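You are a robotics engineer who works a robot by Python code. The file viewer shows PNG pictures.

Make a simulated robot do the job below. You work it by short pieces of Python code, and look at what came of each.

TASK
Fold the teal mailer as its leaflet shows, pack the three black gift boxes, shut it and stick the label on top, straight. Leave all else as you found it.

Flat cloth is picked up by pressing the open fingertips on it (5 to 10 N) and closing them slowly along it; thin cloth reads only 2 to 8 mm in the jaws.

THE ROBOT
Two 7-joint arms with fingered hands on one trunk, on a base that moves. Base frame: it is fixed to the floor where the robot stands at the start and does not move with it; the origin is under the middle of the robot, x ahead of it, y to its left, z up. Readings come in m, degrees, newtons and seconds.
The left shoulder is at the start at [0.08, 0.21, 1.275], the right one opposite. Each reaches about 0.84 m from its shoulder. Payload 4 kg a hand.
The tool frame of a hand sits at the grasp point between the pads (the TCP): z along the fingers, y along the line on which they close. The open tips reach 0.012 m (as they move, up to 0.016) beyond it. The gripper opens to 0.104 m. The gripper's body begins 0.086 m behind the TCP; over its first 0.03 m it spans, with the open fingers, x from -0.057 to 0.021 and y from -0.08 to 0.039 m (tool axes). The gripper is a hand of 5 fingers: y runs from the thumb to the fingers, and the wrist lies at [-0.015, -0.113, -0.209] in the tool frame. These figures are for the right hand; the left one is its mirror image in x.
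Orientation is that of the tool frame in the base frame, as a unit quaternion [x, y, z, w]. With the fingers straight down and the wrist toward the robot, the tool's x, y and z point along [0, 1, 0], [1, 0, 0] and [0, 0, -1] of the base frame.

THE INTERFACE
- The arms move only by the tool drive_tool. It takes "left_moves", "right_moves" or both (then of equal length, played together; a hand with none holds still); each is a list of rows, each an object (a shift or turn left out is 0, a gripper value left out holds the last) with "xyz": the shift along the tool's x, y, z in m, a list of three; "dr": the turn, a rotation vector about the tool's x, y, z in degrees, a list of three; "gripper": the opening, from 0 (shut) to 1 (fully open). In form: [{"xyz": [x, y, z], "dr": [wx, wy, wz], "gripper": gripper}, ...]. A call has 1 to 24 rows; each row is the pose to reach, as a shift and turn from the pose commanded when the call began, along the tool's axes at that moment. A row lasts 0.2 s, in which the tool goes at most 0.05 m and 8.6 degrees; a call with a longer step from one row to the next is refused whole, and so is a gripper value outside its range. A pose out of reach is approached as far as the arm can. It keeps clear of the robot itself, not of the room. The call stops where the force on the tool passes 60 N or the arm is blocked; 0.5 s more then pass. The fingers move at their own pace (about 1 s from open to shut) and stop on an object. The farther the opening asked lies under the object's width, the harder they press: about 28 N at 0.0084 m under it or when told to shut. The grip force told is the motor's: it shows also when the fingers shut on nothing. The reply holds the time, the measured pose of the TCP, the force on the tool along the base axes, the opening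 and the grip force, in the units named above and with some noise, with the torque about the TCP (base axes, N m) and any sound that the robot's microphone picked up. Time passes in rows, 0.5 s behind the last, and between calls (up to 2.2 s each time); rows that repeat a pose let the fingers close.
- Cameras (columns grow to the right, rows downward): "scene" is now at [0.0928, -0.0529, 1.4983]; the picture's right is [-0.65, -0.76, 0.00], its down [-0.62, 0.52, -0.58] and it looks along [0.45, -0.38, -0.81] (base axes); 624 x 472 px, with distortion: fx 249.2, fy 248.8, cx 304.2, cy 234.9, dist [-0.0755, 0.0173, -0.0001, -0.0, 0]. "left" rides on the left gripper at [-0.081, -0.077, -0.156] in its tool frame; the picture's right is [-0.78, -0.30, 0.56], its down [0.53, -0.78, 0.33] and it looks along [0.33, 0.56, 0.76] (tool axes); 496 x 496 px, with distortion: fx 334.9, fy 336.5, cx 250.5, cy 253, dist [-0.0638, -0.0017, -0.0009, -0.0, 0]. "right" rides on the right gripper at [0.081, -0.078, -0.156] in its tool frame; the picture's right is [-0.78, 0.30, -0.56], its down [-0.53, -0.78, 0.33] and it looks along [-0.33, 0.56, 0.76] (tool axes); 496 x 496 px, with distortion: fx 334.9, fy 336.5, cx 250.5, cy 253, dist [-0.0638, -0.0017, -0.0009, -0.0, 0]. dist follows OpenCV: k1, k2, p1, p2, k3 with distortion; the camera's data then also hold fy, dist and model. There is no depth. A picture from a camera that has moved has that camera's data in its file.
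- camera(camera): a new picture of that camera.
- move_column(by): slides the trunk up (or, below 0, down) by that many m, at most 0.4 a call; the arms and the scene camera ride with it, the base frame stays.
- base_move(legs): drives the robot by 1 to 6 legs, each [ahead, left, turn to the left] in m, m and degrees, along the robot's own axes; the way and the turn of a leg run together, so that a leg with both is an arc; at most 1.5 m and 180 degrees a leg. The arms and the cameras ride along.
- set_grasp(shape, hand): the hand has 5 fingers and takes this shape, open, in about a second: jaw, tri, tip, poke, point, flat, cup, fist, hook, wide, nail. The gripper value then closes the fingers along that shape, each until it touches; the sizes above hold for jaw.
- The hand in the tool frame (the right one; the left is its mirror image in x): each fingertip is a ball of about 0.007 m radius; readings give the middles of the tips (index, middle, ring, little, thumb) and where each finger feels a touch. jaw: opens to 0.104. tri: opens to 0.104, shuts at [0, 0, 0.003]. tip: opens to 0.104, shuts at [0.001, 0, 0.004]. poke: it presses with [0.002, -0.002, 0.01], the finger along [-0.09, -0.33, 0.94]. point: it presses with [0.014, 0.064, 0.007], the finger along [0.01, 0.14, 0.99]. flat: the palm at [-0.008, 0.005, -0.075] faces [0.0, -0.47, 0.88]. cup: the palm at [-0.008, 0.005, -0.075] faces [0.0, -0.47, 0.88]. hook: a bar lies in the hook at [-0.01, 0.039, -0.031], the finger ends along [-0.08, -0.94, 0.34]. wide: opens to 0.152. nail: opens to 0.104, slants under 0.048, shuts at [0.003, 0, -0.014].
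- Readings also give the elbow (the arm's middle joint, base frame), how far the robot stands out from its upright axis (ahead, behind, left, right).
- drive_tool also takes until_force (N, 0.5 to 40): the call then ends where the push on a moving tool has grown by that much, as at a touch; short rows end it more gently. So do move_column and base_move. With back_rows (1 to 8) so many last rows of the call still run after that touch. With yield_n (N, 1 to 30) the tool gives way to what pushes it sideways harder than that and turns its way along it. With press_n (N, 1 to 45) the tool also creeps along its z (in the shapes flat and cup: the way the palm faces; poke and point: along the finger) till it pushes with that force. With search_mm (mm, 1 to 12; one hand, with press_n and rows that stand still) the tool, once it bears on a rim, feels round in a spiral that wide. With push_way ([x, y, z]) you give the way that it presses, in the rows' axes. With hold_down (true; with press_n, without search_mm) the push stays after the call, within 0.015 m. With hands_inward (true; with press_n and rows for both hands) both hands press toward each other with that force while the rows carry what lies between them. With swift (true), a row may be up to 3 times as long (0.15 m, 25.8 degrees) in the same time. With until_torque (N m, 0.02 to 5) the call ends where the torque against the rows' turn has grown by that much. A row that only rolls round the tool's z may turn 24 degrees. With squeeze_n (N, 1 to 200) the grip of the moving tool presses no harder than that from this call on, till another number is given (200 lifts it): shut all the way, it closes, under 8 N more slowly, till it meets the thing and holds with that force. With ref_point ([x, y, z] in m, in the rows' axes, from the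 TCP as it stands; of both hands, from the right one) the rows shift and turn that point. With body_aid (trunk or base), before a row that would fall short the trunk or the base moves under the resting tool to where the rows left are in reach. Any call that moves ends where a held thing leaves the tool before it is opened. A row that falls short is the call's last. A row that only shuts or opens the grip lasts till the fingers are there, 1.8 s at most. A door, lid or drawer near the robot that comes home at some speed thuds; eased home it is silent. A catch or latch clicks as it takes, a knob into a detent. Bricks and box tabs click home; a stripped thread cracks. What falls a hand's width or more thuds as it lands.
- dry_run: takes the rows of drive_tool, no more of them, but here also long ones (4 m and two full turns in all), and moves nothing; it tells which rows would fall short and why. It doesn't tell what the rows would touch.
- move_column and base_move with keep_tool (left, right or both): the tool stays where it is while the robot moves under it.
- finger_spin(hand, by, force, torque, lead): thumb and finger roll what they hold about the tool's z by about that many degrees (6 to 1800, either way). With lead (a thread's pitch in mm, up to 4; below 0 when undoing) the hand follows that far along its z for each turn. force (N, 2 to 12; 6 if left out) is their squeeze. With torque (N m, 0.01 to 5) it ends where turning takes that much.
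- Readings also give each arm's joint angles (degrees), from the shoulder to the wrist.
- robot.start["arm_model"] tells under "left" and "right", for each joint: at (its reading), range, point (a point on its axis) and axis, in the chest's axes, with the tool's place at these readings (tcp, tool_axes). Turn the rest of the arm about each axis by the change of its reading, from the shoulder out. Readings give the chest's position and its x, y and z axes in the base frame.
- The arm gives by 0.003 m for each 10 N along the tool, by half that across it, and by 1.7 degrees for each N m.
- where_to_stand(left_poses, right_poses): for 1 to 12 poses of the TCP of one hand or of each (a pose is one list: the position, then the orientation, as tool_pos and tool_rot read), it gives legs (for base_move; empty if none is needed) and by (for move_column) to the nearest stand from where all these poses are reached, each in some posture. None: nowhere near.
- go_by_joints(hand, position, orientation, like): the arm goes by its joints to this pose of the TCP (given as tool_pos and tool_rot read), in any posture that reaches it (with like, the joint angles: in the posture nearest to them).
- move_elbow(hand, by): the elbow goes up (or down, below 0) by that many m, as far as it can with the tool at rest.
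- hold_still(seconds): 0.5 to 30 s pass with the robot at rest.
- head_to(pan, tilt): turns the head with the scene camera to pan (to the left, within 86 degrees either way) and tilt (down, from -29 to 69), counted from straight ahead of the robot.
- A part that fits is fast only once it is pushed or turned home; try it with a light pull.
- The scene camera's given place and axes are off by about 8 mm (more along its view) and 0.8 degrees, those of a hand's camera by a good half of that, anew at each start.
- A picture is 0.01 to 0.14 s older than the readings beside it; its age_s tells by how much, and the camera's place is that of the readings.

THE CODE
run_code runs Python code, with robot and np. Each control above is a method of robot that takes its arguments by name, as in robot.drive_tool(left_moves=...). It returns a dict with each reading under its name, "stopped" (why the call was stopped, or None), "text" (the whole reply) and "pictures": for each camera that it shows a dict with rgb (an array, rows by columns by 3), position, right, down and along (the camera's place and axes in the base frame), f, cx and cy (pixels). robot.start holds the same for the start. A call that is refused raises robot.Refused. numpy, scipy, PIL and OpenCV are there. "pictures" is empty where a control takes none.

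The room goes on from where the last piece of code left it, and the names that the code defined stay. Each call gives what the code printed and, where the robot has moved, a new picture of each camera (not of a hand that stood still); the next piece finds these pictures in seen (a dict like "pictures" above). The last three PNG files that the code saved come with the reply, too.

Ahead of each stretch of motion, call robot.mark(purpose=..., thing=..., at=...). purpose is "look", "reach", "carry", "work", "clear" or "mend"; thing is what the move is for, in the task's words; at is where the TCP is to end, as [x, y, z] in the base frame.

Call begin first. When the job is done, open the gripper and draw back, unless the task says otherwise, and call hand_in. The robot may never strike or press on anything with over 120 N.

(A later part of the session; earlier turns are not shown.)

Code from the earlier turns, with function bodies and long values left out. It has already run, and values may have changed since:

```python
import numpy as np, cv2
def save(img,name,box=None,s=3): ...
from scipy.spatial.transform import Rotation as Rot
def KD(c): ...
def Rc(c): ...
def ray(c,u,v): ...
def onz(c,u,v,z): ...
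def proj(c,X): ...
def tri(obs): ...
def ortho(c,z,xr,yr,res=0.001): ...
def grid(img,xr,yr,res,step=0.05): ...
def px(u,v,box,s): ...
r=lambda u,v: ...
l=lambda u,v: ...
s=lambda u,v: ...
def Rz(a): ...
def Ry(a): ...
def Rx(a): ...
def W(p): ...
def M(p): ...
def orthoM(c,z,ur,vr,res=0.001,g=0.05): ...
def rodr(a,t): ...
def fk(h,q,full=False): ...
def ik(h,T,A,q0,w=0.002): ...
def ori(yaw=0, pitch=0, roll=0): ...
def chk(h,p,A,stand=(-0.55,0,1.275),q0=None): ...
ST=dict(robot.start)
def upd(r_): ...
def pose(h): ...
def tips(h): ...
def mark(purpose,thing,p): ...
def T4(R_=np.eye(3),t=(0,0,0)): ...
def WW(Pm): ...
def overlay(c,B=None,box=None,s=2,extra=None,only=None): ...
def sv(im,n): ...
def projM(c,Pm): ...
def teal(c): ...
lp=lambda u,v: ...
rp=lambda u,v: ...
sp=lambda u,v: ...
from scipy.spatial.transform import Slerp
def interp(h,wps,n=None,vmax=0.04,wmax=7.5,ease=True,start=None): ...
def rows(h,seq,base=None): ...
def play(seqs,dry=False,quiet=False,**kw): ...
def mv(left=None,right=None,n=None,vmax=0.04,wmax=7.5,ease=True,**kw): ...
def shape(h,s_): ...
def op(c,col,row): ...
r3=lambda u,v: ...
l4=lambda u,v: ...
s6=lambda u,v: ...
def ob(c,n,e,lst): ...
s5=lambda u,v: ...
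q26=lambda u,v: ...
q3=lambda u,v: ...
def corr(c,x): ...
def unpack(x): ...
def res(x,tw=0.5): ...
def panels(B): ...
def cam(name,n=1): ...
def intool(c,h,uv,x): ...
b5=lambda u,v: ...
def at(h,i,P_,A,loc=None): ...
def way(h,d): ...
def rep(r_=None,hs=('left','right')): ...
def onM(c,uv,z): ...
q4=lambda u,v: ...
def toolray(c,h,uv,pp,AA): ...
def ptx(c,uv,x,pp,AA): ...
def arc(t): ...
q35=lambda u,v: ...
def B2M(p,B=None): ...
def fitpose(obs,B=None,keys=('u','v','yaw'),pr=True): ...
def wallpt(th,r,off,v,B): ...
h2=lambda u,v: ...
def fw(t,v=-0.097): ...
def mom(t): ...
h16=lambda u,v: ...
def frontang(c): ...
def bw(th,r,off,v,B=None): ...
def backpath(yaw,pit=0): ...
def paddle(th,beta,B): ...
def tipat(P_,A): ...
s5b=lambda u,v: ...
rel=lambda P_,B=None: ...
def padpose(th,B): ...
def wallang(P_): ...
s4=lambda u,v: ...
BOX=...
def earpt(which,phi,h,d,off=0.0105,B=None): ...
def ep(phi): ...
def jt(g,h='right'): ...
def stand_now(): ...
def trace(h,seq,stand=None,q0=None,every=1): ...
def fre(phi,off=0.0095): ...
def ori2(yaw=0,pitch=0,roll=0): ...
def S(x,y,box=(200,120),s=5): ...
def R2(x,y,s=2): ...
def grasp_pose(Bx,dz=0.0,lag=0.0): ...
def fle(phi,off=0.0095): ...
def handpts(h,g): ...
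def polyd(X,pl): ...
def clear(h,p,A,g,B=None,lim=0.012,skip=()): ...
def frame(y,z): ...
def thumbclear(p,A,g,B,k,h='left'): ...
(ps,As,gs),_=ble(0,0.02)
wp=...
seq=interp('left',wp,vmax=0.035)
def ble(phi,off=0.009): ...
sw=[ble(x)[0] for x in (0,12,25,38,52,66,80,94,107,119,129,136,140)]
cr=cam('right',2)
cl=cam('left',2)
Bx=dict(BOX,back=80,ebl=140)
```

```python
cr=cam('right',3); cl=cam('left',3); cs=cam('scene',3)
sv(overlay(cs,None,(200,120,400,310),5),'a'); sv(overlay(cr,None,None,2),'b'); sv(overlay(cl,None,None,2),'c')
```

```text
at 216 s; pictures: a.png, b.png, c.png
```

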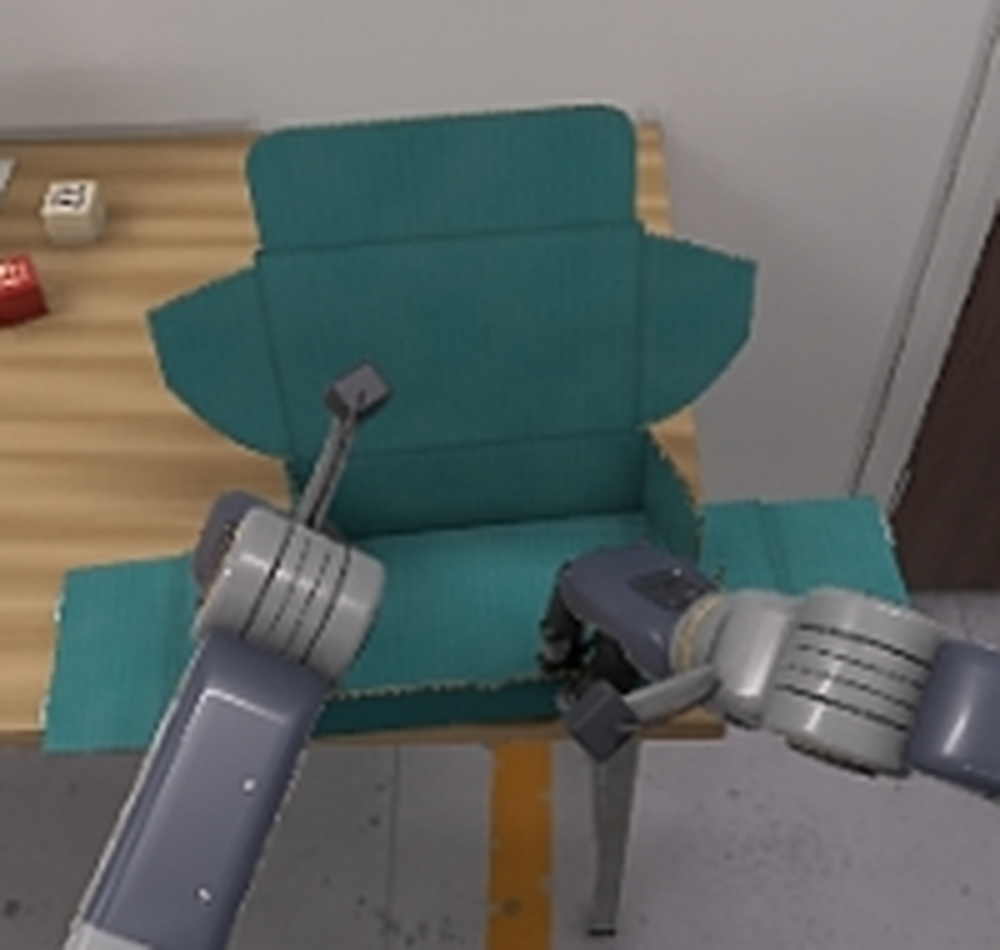

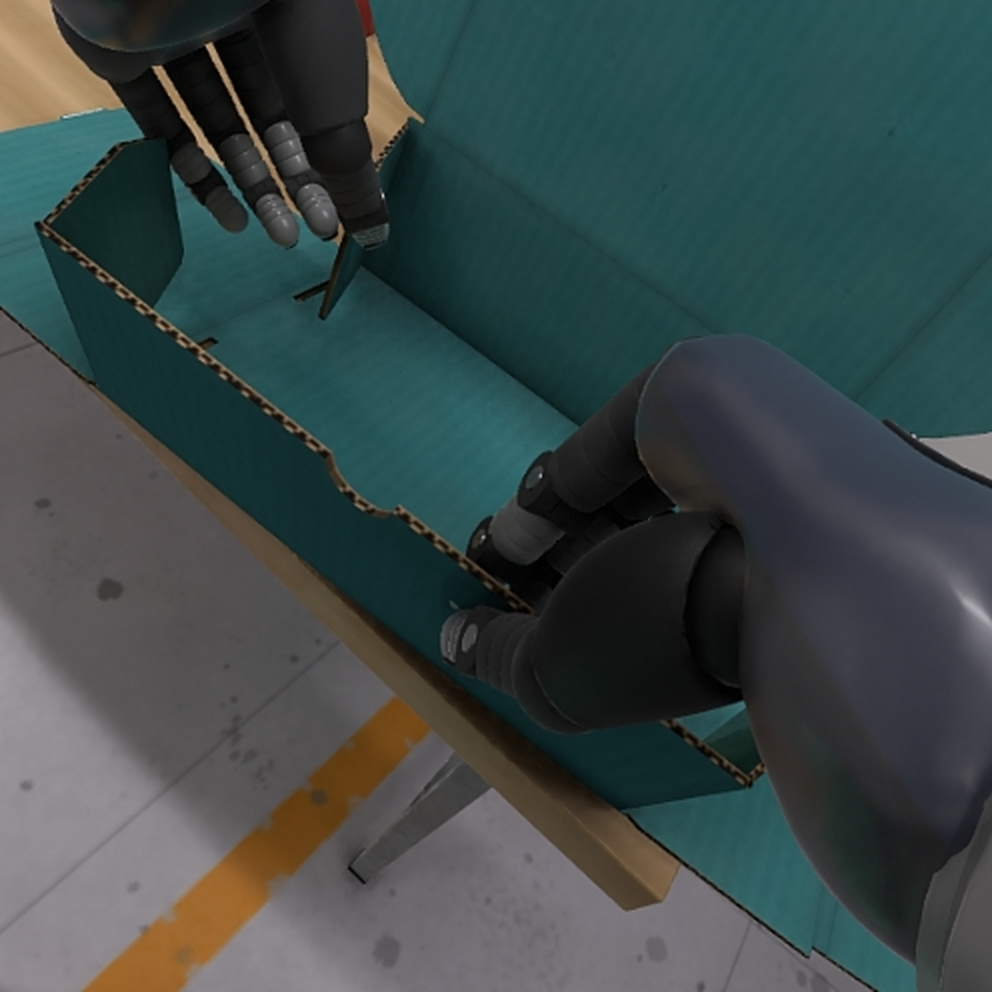

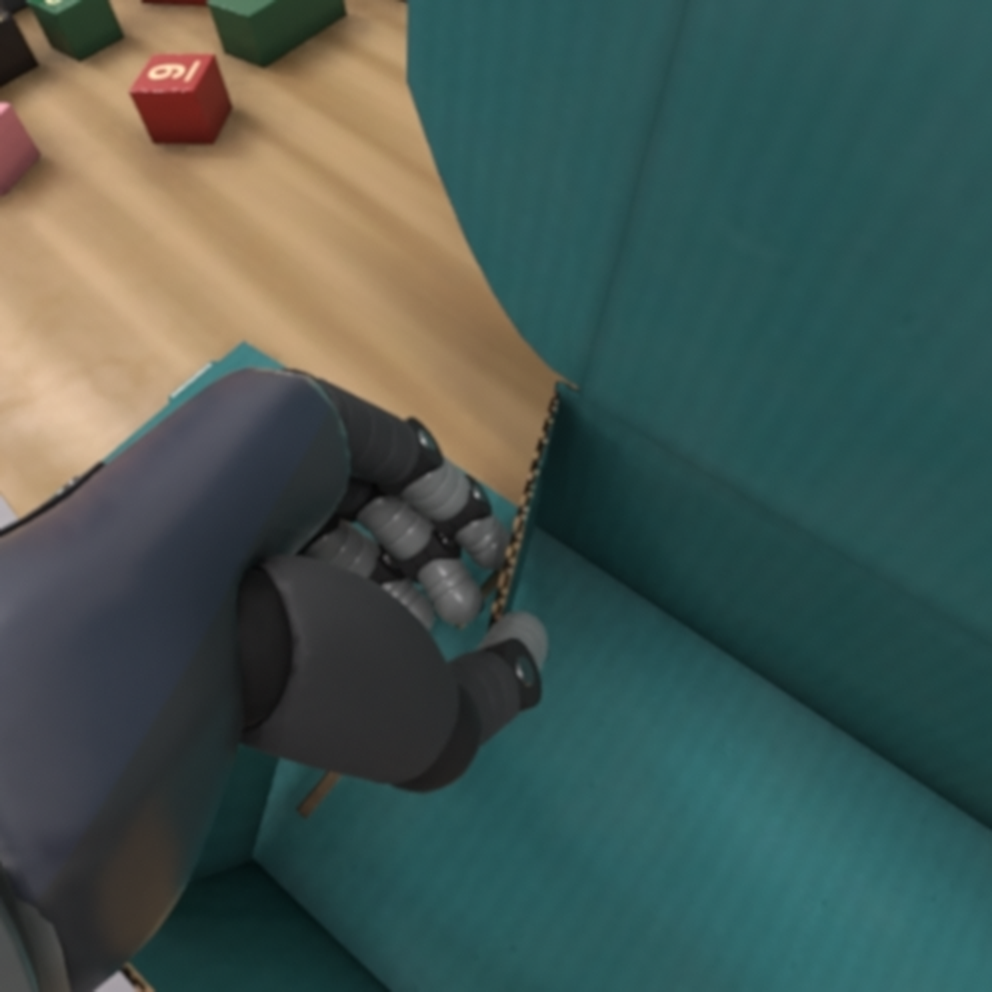

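```python
obs=[(cs,S(67,573),'il',2),(cs,S(43,750),'il',3),(cs,S(874,496),'ir',2),(cs,S(148,315),'fl',5),(cs,S(756,263),'fr',5),
     (cr,R2(329,452),'front',3),(cr,R2(399,508),'front',6),(cr,R2(411,117),'back',2),(cr,R2(810,958),'orr',3),(cr,R2(322,318),'ebl',1),(cr,R2(183,268),'efl',1),(cr,R2(41,226),'front',2),
     (cl,R2(244,342),'il',2),(cl,R2(558,383),'back',2)]
B=fitpose(obs,dict(BOX,back=80,ebl=115),keys=('u','v','yaw','front','back','lid','ebl','efl'))
BOX.update({k:B[k] for k in ('u','v','yaw','front','back','lid','ebl','efl')})
print(np.round(rel(tips('left')),4), np.array(ST['left_fingertips']))
pl,Al=pose('left'); print(clear('left',pl,Al,0.28,lim=0.02))
```

```text
{'u': np.float64(-0.1413), 'v': np.float64(-0.1249), 'yaw': np.float64(5.3397), 'front': np.float64(79.5188), 'back': np.float64(81.48), 'lid': np.float64(-3.1526), 'ebl': np.float64(113.3458), 'efl': np.float64(65.9476)} res [-0.3 -0.7 -0.3  1.1  0.5  0.8  0.1 -0.6  0.9  0.3  0.9  1.   0.4  0.2
  0.8  0.2 -2.7  0.1 -0.5  2.6  0.3 -3.  -0.2 -1.8 -2.6  0.1 -0.1 -1. ]
[[ 0.0409  0.1114  0.8566]
 [ 0.024   0.1089  0.8516]
 [ 0.0136  0.1191  0.8446]
 [-0.001   0.1333  0.8446]
 [ 0.0214  0.0865  0.8646]] [[-0.0032  0.0278  0.0024]
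 [ 0.0107  0.0168  0.0011]
 [ 0.0264  0.0201 -0.001 ]
 [ 0.0431  0.0234 -0.0122]
 [-0.0039 -0.0045 -0.002 ]]
{'efl': ('lit', 1), 'ebl': ('idx_t', -5)}
at 216 s; pictures: none, as the robot has not moved
```

```python
g=0.55
Bx=dict(BOX,back=80,ebl=136)
pt=earpt('bl',136,0.05,0.043,0.009,Bx)-Al@jt(g,'left')[0]
print(rel(pl),rel(pt),clear('left',pt,Al,g,Bx,lim=0.02))
mark('work','back-left ear of the mailer',pt)
r_=play({'left':[(pl+(pt-pl)*x,Al,g) for x in (0.15,0.45,0.8,1.0)]})
r_=upd(robot.hold_still(seconds=3)); rep(r_)
print(np.round(rel(tips('left')),4))
cr=cam('right',2); cl=cam('left',2)
sv(overlay(cr,Bx,None,1.6,only=['back','ebl','front','efl','floor','ol','il','lid']),'a')
sv(overlay(cl,Bx,None,1.6,only=['back','ebl','front','efl','floor','ol','il','lid']),'b')
```

```text
[0.0219 0.0911 0.8603] [0.0235 0.0698 0.8621] {'efl': ('lit', 4), 'ebl': ('idx_t', 0)}
t 217.7 stopped: None
  > left_touch: [[-0.01, 0.047, 0.0105], -, -, [0.0518, 0.0286, -0.0538], -]
  left p [-0.1229 -0.0555  0.8622] z [ 0.41 -0.36 -0.84] y [ 0.5   0.86 -0.13] F [1.8 1.9 0.7] op 0.062 gf 0.0 q [-20  15  -1  84 -28 -67  97]
t 220.8 stopped: None
  > left_touch: [[-0.0099, 0.0442, 0.0109], -, -, [0.0526, 0.0279, -0.0532], -]
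  > right_touch: [[0.0062, 0.0022, 0.0047], [-0.0088, -0.0026, 0.0042], [-0.0252, -0.0068, -0.0005], -, [-0.0003, -0.0025, 0.0031]]
  left p [-0.1231 -0.0542  0.8626] z [ 0.41 -0.36 -0.84] y [ 0.5   0.86 -0.13] F [1.2 1.7 2.4] op 0.0618 gf 0.0 q [-20  15  -1  84 -28 -67  97]
  right p [-0.2215 -0.1758  0.8592] z [ 0.03  0.3  -0.95] y [0.91 0.37 0.15] F [-4.9 -1.8 14.9] op 0.0001 gf 22.4 q [  49   51 -112   96   20  -34   58]
[[0.0541 0.0984 0.8571]
 [0.0387 0.0996 0.8483]
 [0.0259 0.1094 0.844 ]
 [0.0112 0.1229 0.8456]
 [0.0052 0.0375 0.8647]]
at 221 s; pictures: scene, left, a.png, b.png
```

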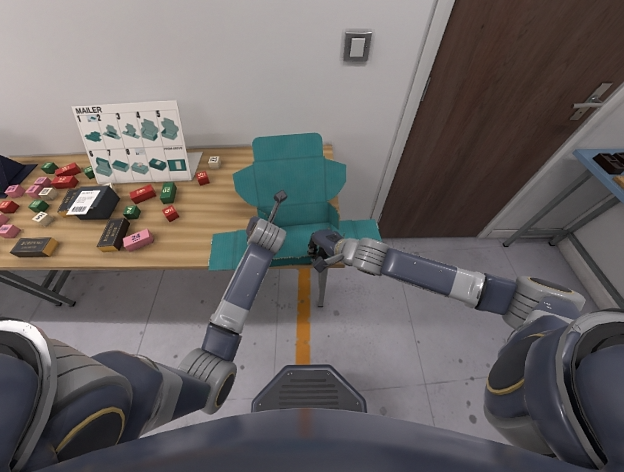

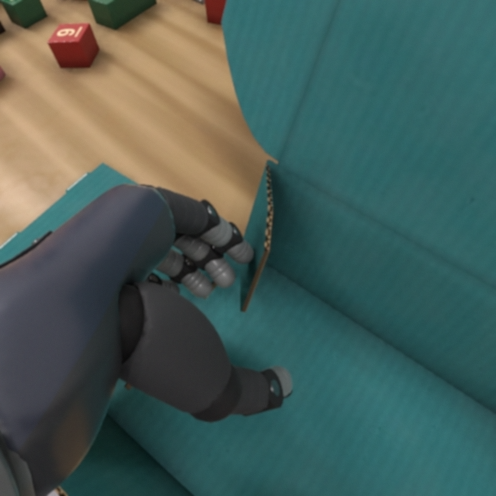

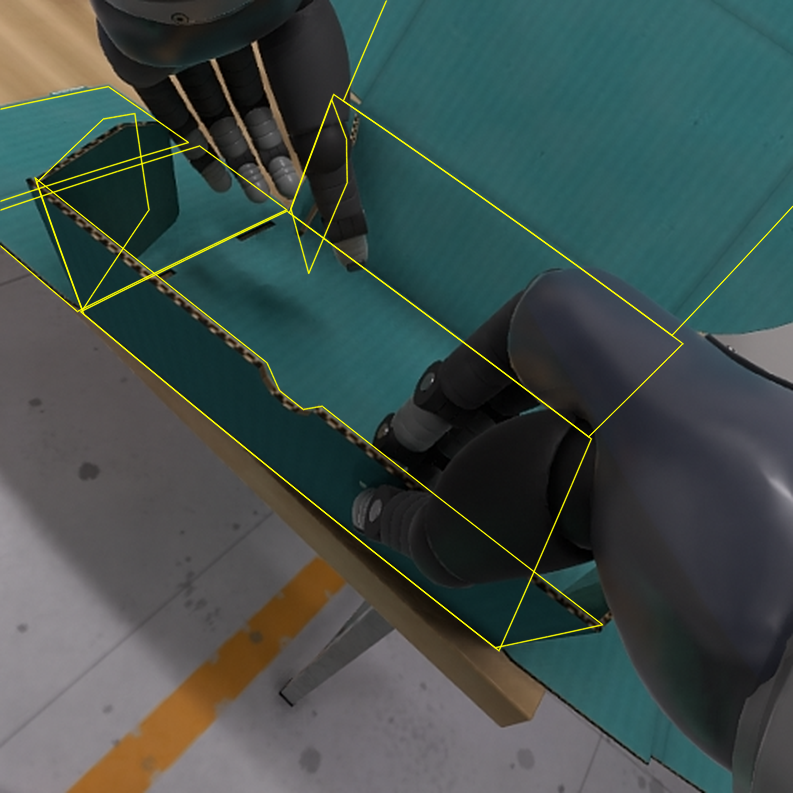

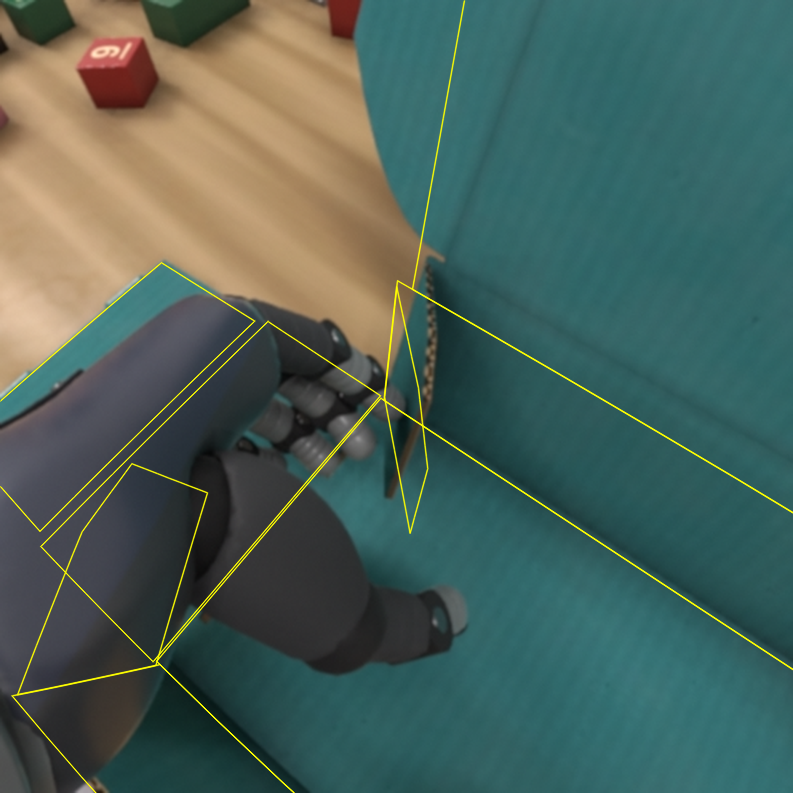

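```python
BOX.update(back=70,lid=-4,ebl=68,efl=66)
def sidept(side,al,rho,r,off,u,B=None):
    """ball centre on the outer face of a side wall; al: outer wall angle, rho: roll; r measured from the base crease along the card"""
    B=BOX if B is None else B; sg=1 if side=='l' else -1
    a=np.radians(al); P=np.array([0.1227,0.8025])
    dirn=lambda t: np.array([np.cos(t),np.sin(t)]); nrm=lambda t: np.array([np.sin(t),-np.cos(t)])
    if r<=0.0783: Q=P+r*dirn(a)+off*nrm(a)
    else:
        b=a+np.radians(rho)/2; c=a+np.radians(rho)
        Q=P+0.0783*dirn(a)+0.0062*dirn(b)+(r-0.0845)*dirn(c)+off*nrm(c)
    return B2M((u,sg*Q[0],Q[1]),B)
def lift(al,off=0.0085,du=0):
    A=ori(np.interp(al,[0,95],[-25,-50]),np.interp(al,[0,95],[70,50]),0); g=0.8
    rho=np.interp(al,[0,15,95],[0,10,14])
    P_=sidept('l',al,rho,np.interp(al,[0,95],[0.146,0.135]),off,np.interp(al,[0,8,40],[-0.063,-0.063,-0.045])+du)
    return (P_-A@jt(g,'left')[4],A,g),dict(BOX,ol=al,il=rho)
(ps,As,gs),_=lift(0,0.024,-0.035)
pl,Al=pose('left')
sl=Slerp([0,1],Rot.from_matrix([Al,As]))
wp=[(pl+Rz(5)@[-0.004,0.035,0.012],Al,0.5),(B2M((0.0,0.15,0.93)),sl(0.15).as_matrix(),0.5),(B2M((-0.075,0.235,0.92)),sl(0.65).as_matrix(),0.7),(ps+[-0.005,0,0.03],As,gs),(ps,As,gs)]
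seq=interp('left',wp,vmax=0.04)
for p,A,g in seq: print(np.round(rel(p),3),clear('left',p,A,g))
for al,off,du in ((0,0.024,-0.035),(0,0.02,0),(0,0.0085,0),(10,0.0085,0),(30,0.0085,0),(60,0.0085,0),(95,0.0085,0)):
    (p,A,g),Bx=lift(al,off,du); print(al,np.round(p,3),clear('left',p,A,g,Bx,lim=0.015))
play({'left':seq+[lift(x)[0] for x in (0,20,40,60,80,95)]},dry=True)
```

```text
[0.023 0.088 0.868] {'efl': ('lit', 8), 'ebl': ('mid', -4)}
[0.018 0.116 0.886] {'ebl': ('mid_t', -8)}
[0.008 0.137 0.917] {}
[-0.002  0.153  0.93 ] {}
[-0.013  0.168  0.93 ] {}
[-0.024  0.182  0.929] {}
[-0.036  0.194  0.928] {}
[-0.048  0.206  0.927] {}
[-0.058  0.216  0.925] {}
[-0.067  0.225  0.923] {}
[-0.074  0.233  0.921] {}
[-0.078  0.24   0.917] {}
[-0.082  0.247  0.91 ] {}
[-0.086  0.253  0.899] {}
[-0.088  0.258  0.885] {}
[-0.09   0.261  0.867] {}
[-0.088  0.261  0.843] {}
[-0.085  0.261  0.826] {}
0 [-0.25   0.127  0.826] {}
0 [-0.216  0.13   0.83 ] {'il': ('th_t', 7), 'table': ('th_t', 3)}
0 [-0.216  0.13   0.841] {'il': ('th_t', -4), 'table': ('th_t', 3)}
10 [-0.213  0.127  0.873] {'il': ('th_t', -3)}
30 [-0.198  0.103  0.922] {'il': ('th_t', -1)}
60 [-0.185  0.043  0.968] {'il': ('th_t', 0)}
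95 [-0.177 -0.047  0.976] {'il': ('th_t', 0)}
DRY 24 every row is in reach
left fingertips at the last pose, as now bent (base frame): [[0.397, -0.412, 1.005], [0.411, -0.401, 1.0], [0.424, -0.392, 1.003], [0.436, -0.378, 1.012], [0.381, -0.363, 0.945]]
at 221 s; pictures: scene
```

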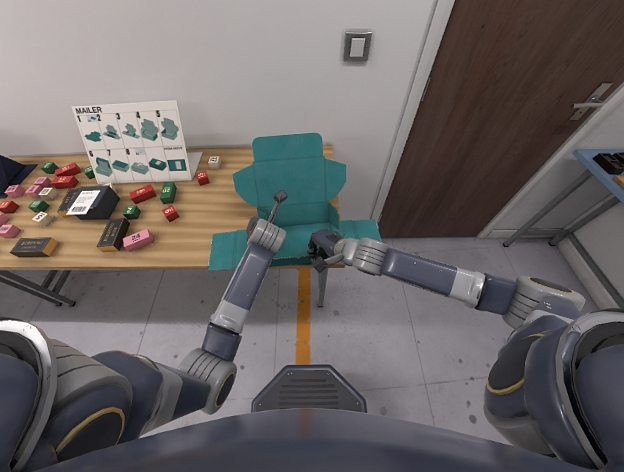

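```python
mark('reach','left side wall of the mailer',ps)
r_=play({'left':seq})
print(np.round(tips('left'),4))
cr=cam('right',3); cl=cam('left',3); cs=cam('scene',3)
sv(overlay(cs,BOX,(200,120,400,310),5),'a')
sv(overlay(cr,BOX,None,2,only=['back','ebl','front','efl','floor','ol','il','lid']),'b')
sv(overlay(cl,BOX,None,2,only=['back','ebl','front','efl','floor','ol','il','lid']),'c')
```

```text
t 225.1 stopped: None
  left p [-0.252   0.1254  0.8242] z [ 0.85 -0.4  -0.34] y [ 0.31 -0.14  0.94] F [-0.9 -0.1  0.9] op 0.0829 gf 0.1 q [-68 -13  90  44 -38  82  39]
[[-0.236   0.1116  0.8678]
 [-0.229   0.1276  0.8678]
 [-0.2256  0.1441  0.87  ]
 [-0.2327  0.163   0.8751]
 [-0.2647  0.1317  0.7768]]
at 225 s; pictures: scene, left, a.png, b.png, c.png
```

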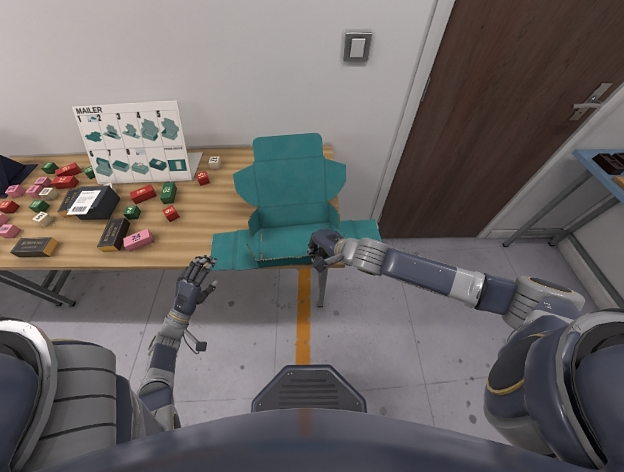

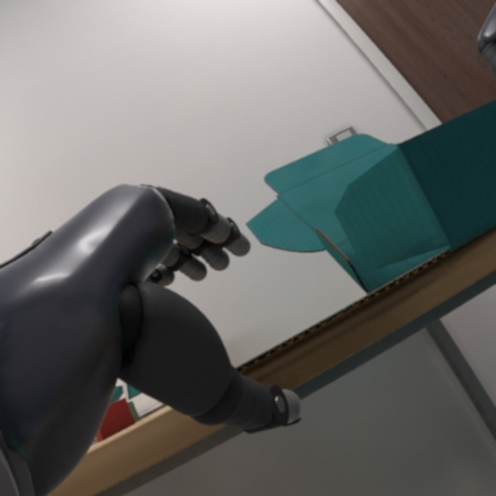

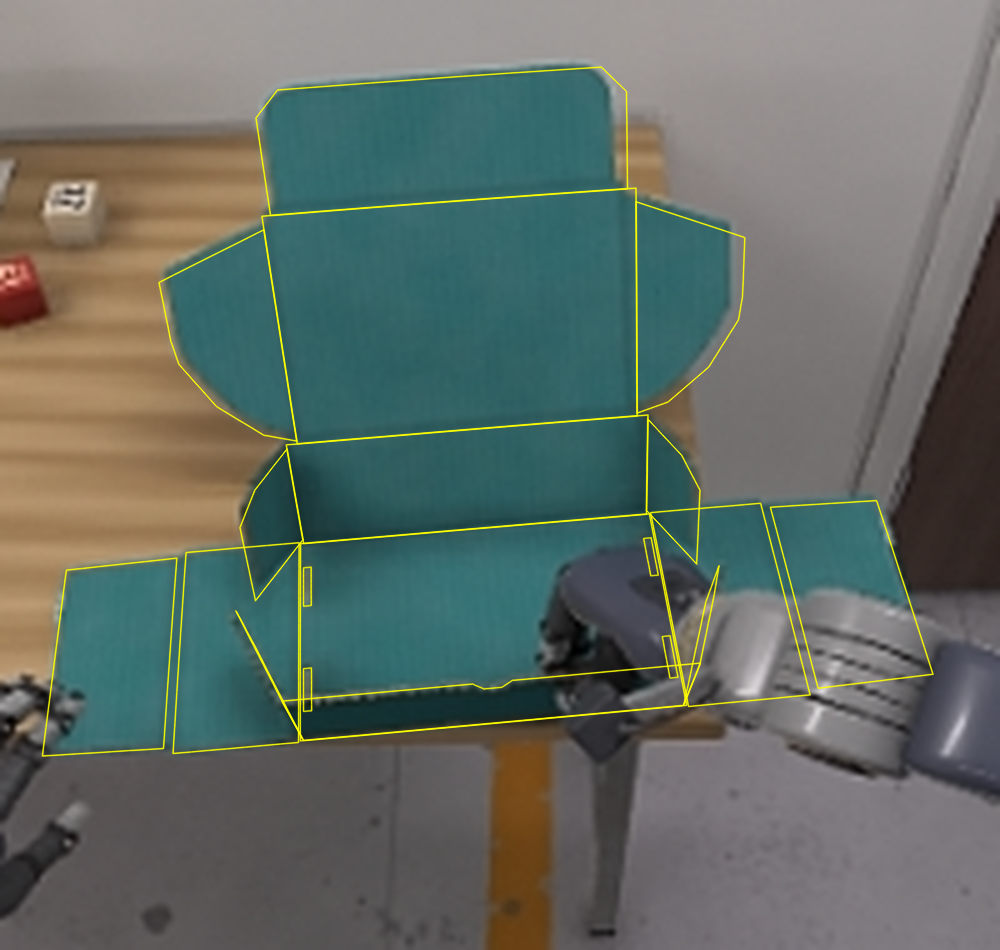

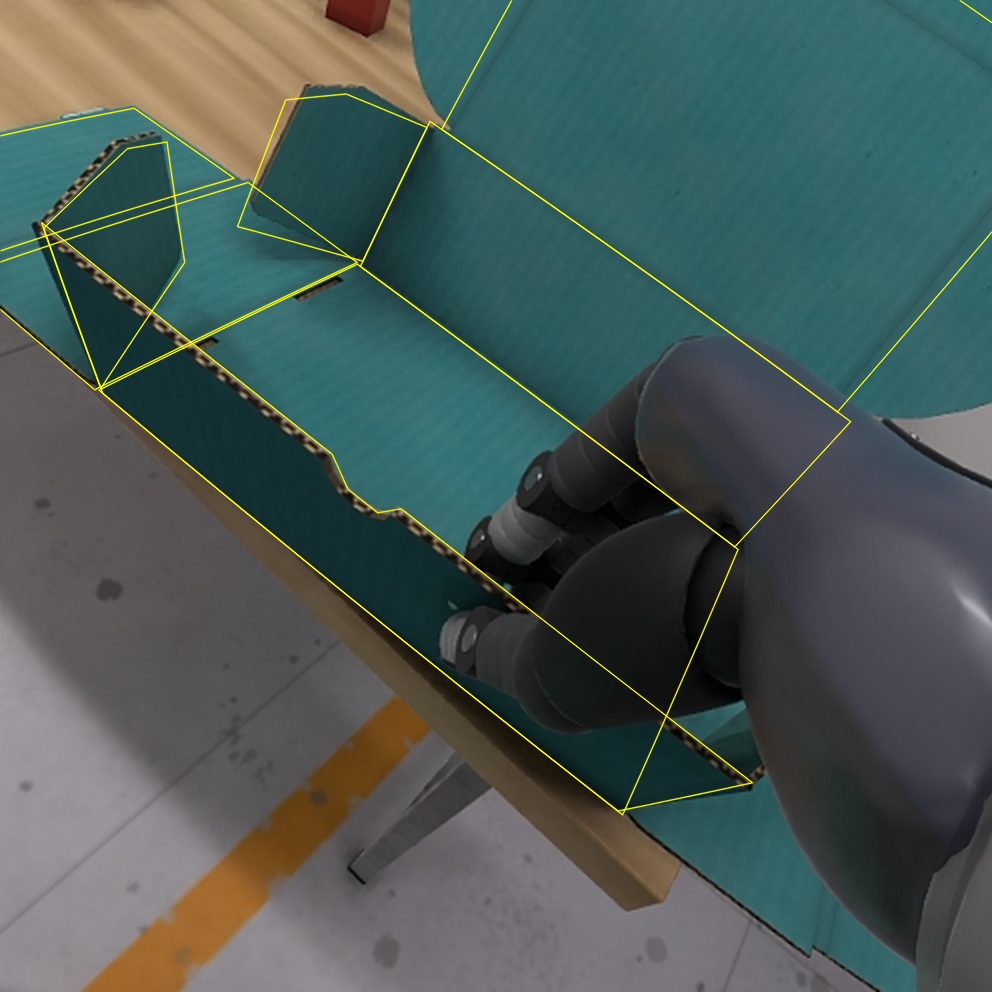

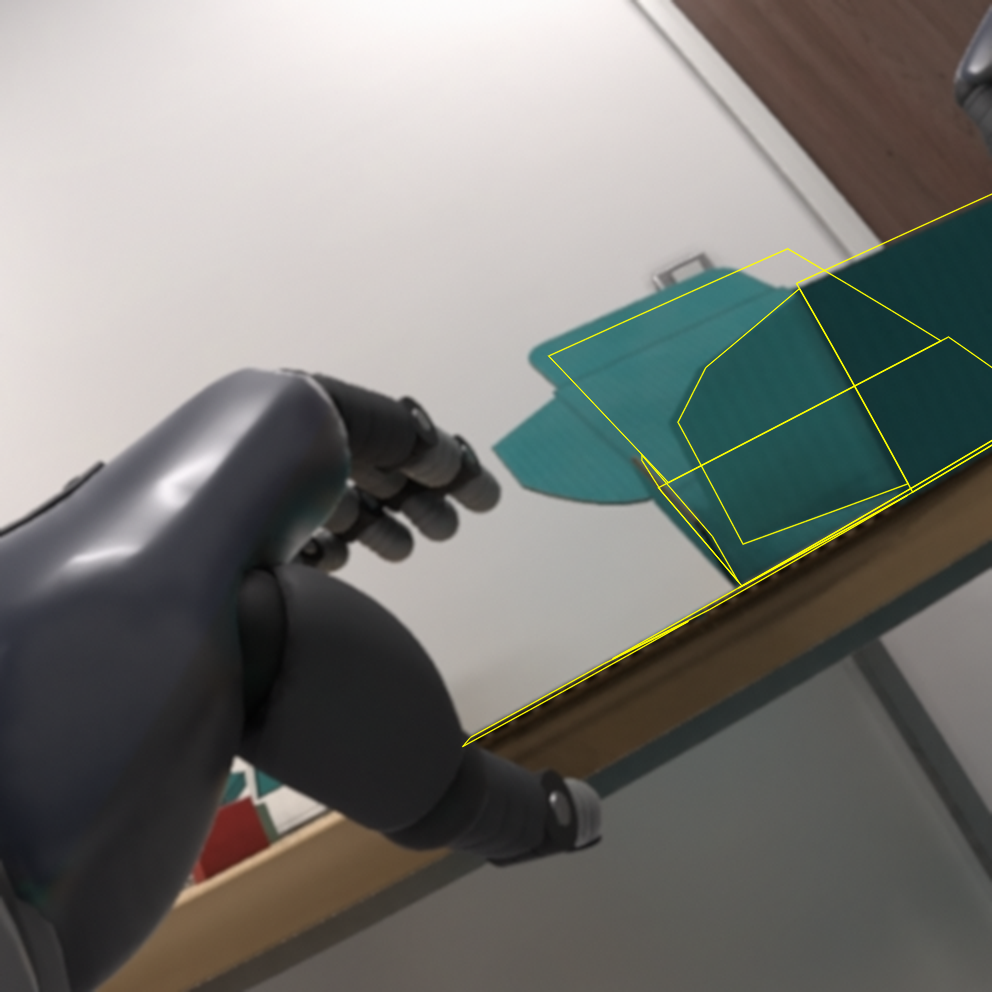

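```python
BOX.update(back=66,ebl=62,efl=65)
ins=[lift(0,0.022,-0.018)[0],lift(0,0.02,-0.004)[0],lift(0,0.017,-0.001)[0],lift(0,0.010,-0.001)[0]]
up=[lift(x)[0] for x in (2,6,12,19,27,35,43,51)]
mark('work','left side wall of the mailer',lift(95)[0][0])
r_=play({'left':ins+up}); rep(None,('right',))
Bx=dict(BOX,ol=51,il=12)
cr=cam('right',2); cl=cam('left',2); cs=cam('scene',2)
sv(overlay(cs,Bx,(200,120,400,310),5,only=['ol','il','floor']),'a')
sv(overlay(cr,Bx,None,1.6,only=['back','ebl','front','efl','floor','ol','il']),'b')
sv(overlay(cl,Bx,None,1.6,only=['back','ebl','front','efl','floor','ol','il']),'c')
```

```text
t 228.0 stopped: None
  > left_touch: [-, -, -, -, [-0.0042, -0.0444, 0.0048]]
  left p [-0.1865  0.0633  0.9557] z [ 0.67 -0.54 -0.51] y [ 0.4  -0.32  0.86] F [-0.9  0.8 -2.2] op 0.0822 gf 0.0 q [-75 -24  83  82 -50  53  72]
  right p [-0.2207 -0.1754  0.8572] z [ 0.04  0.3  -0.95] y [0.91 0.38 0.15] F [-4.1 -2.  14.4] op 0.0001 gf 22.3 q [  49   51 -112   96   20  -34   58]
at 228 s; pictures: scene, left, a.png, b.png, c.png
```

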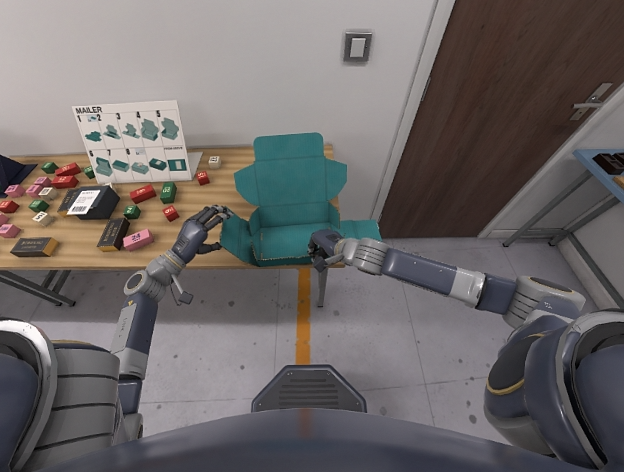

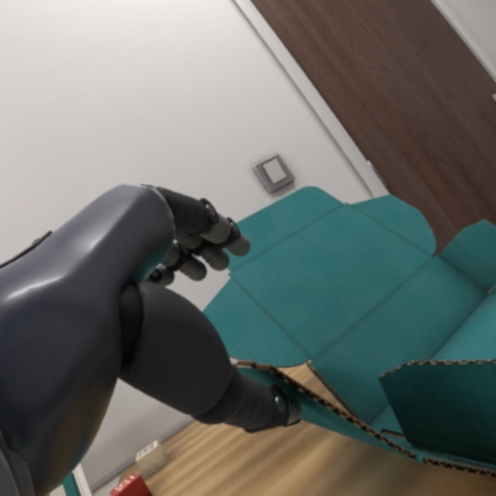

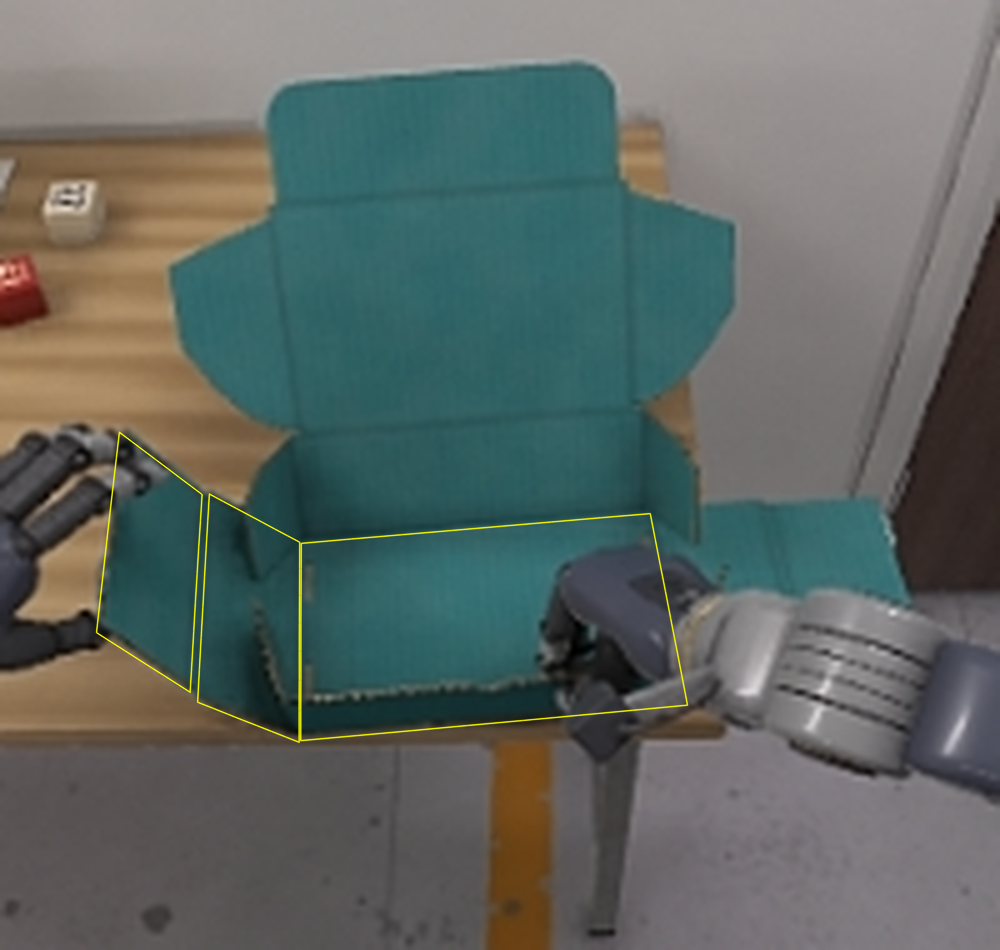

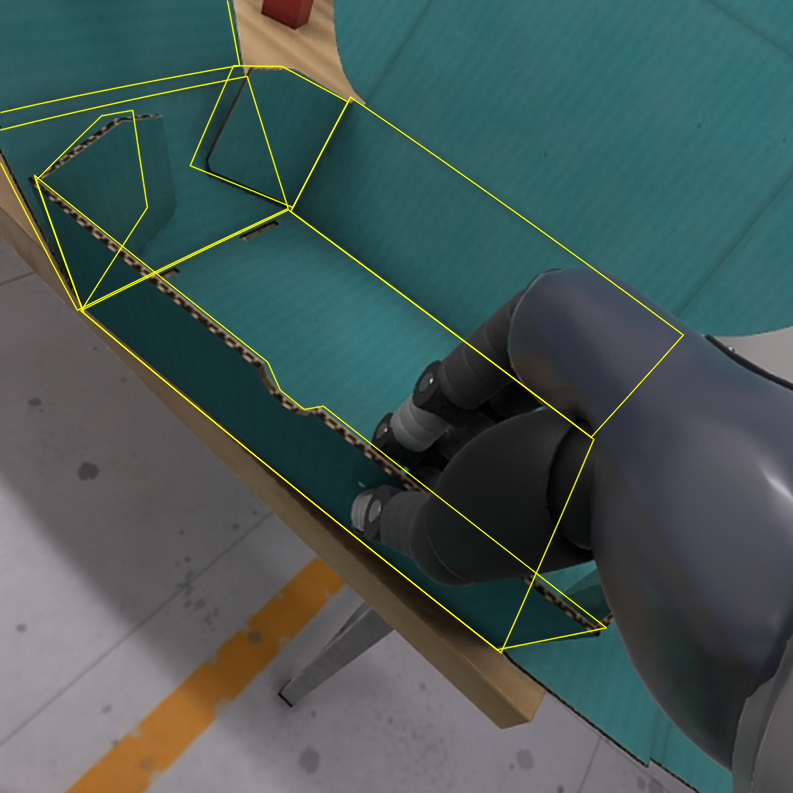

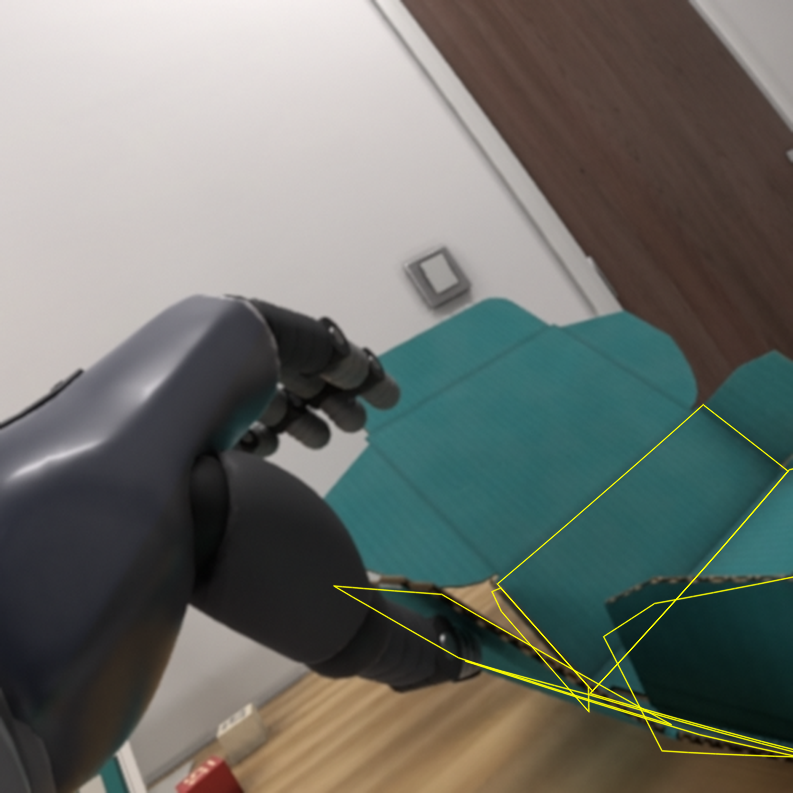

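```python
up=[lift(x)[0] for x in (59,68,77,86,93,98,100)]
mark('work','left side wall of the mailer',up[-1][0])
r_=play({'left':up}); rep(None,('right',))
Bx=dict(BOX,ol=95,il=25,efl=92,ebl=92)
cr=cam('right',2); cl=cam('left',2); cs=cam('scene',2)
sv(overlay(cs,Bx,(200,120,400,310),5,only=['ol','il','floor']),'a')
sv(overlay(cr,Bx,None,1.6,only=['back','ebl','front','efl','floor','ol','il']),'b')
sv(overlay(cl,Bx,None,1.6,only=['back','ebl','front','efl','floor','ol','il']),'c')
```

```text
t 229.9 stopped: None
  > left_touch: [-, -, -, -, [-0.0019, -0.0568, 0.0099]]
  left p [-0.1751 -0.0564  0.9752] z [ 0.49 -0.58 -0.64] y [ 0.41 -0.5   0.76] F [-0.3  2.8  0.5] op 0.0828 gf 0.0 q [-98 -33  83  91 -59  35  89]
  right p [-0.2205 -0.1754  0.8571] z [ 0.03  0.3  -0.95] y [0.91 0.38 0.15] F [-3.6  0.2 14.8] op 0.0001 gf 22.0 q [  49   51 -112   96   20  -34   58]
at 230 s; pictures: scene, left, a.png, b.png, c.png
```

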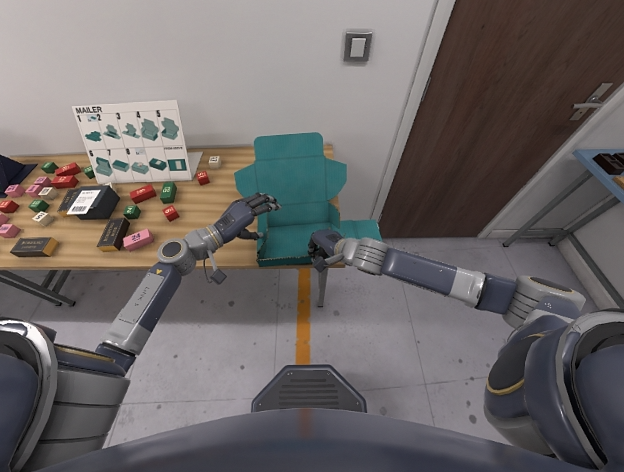

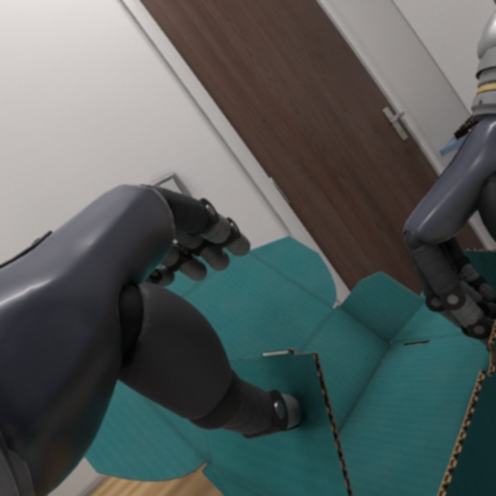

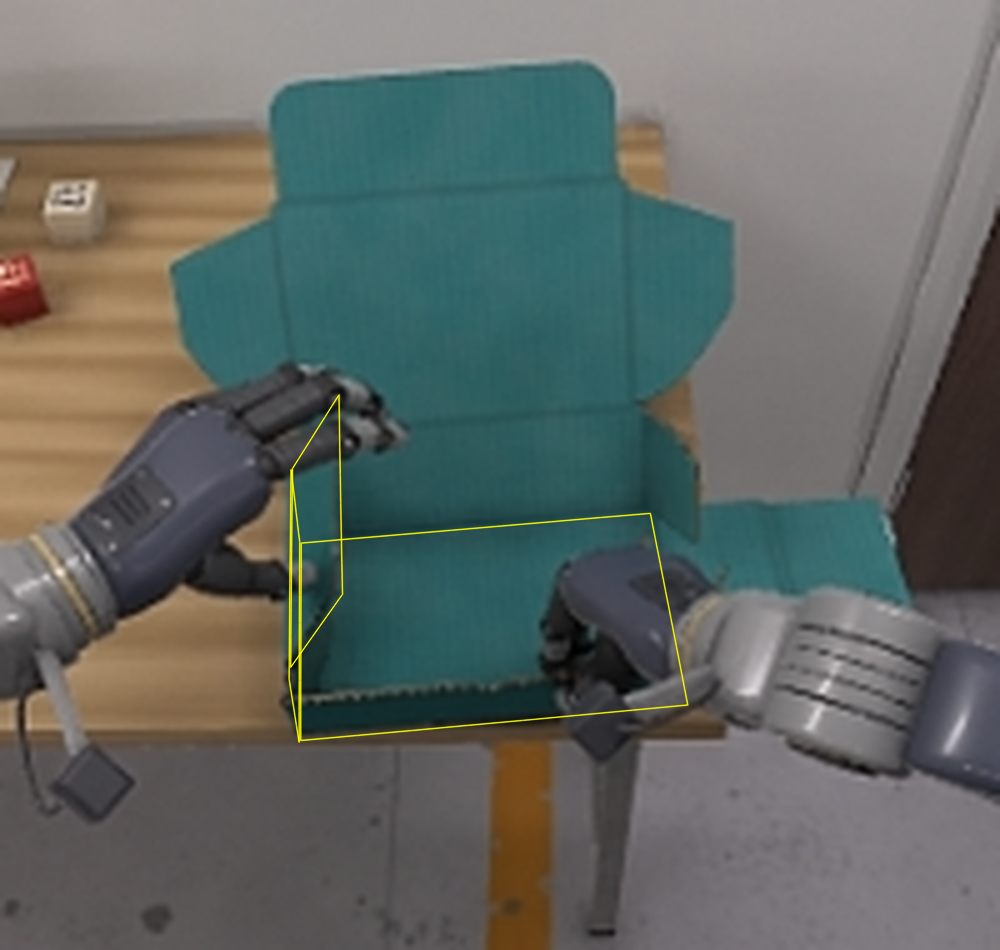

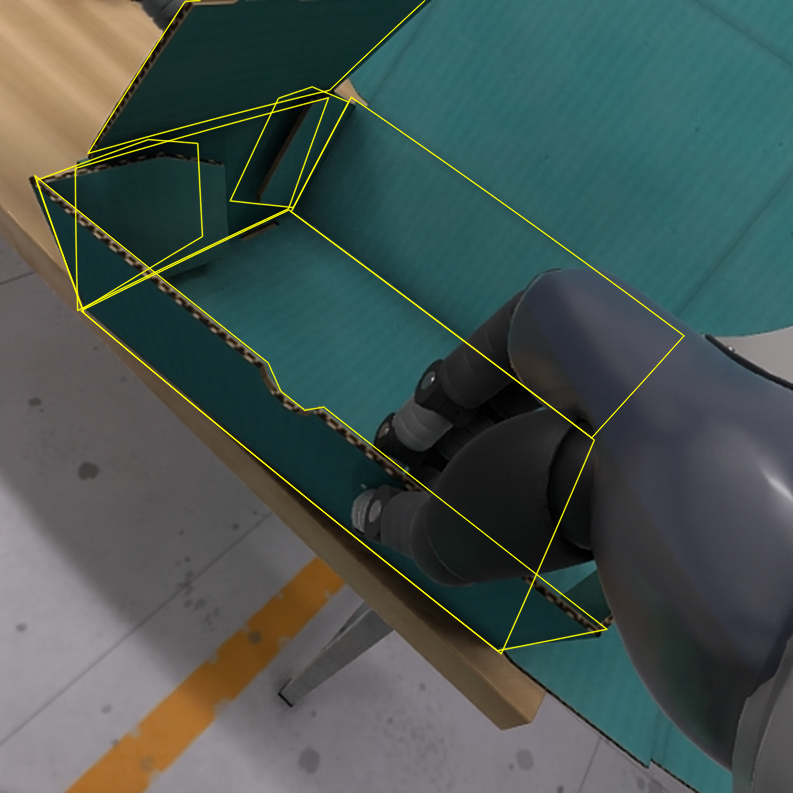

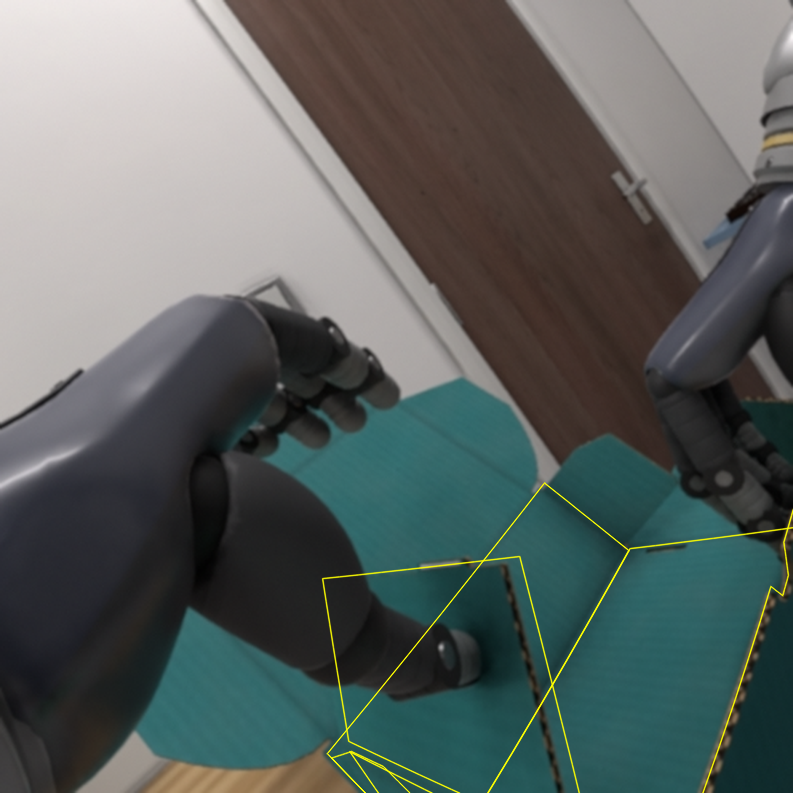

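```python
r_=upd(robot.hold_still(seconds=2))
dn=[lift(92)[0],lift(80)[0],lift(67)[0],lift(55)[0],lift(46,0.0085,-0.008)[0],lift(42,0.0085,-0.028)[0],lift(43,0.0085,-0.055)[0]]
mark('clear','left side wall of the mailer',dn[-1][0])
r_=play({'left':dn}); rep(None,('right',))
Bx=dict(BOX,ol=48,il=3,efl=75,ebl=70)
cr=cam('right',3); cl=cam('left',3); cs=cam('scene',3)
sv(overlay(cs,Bx,(200,120,400,310),5,only=['ol','il','floor','back','lid']),'a')
sv(overlay(cr,Bx,None,2,only=['back','ebl','front','efl','floor','ol','il']),'b')
sv(overlay(cl,Bx,None,2,only=['back','ebl','front','efl','floor','ol','il']),'c')
```

```text
t 233.8 stopped: None
  left p [-0.2449  0.074   0.9446] z [ 0.71 -0.51 -0.48] y [ 0.4  -0.28  0.87] F [ 0.  -0.1  0.7] op 0.0822 gf 0.1 q [-48 -26  61  87 -46  57  66]
  right p [-0.2202 -0.1764  0.8573] z [ 0.03  0.3  -0.95] y [0.91 0.38 0.15] F [-4.6 -1.5 16.1] op 0.0001 gf 21.7 q [  50   50 -112   96   20  -34   58]
at 234 s; pictures: scene, left, a.png, b.png, c.png
```

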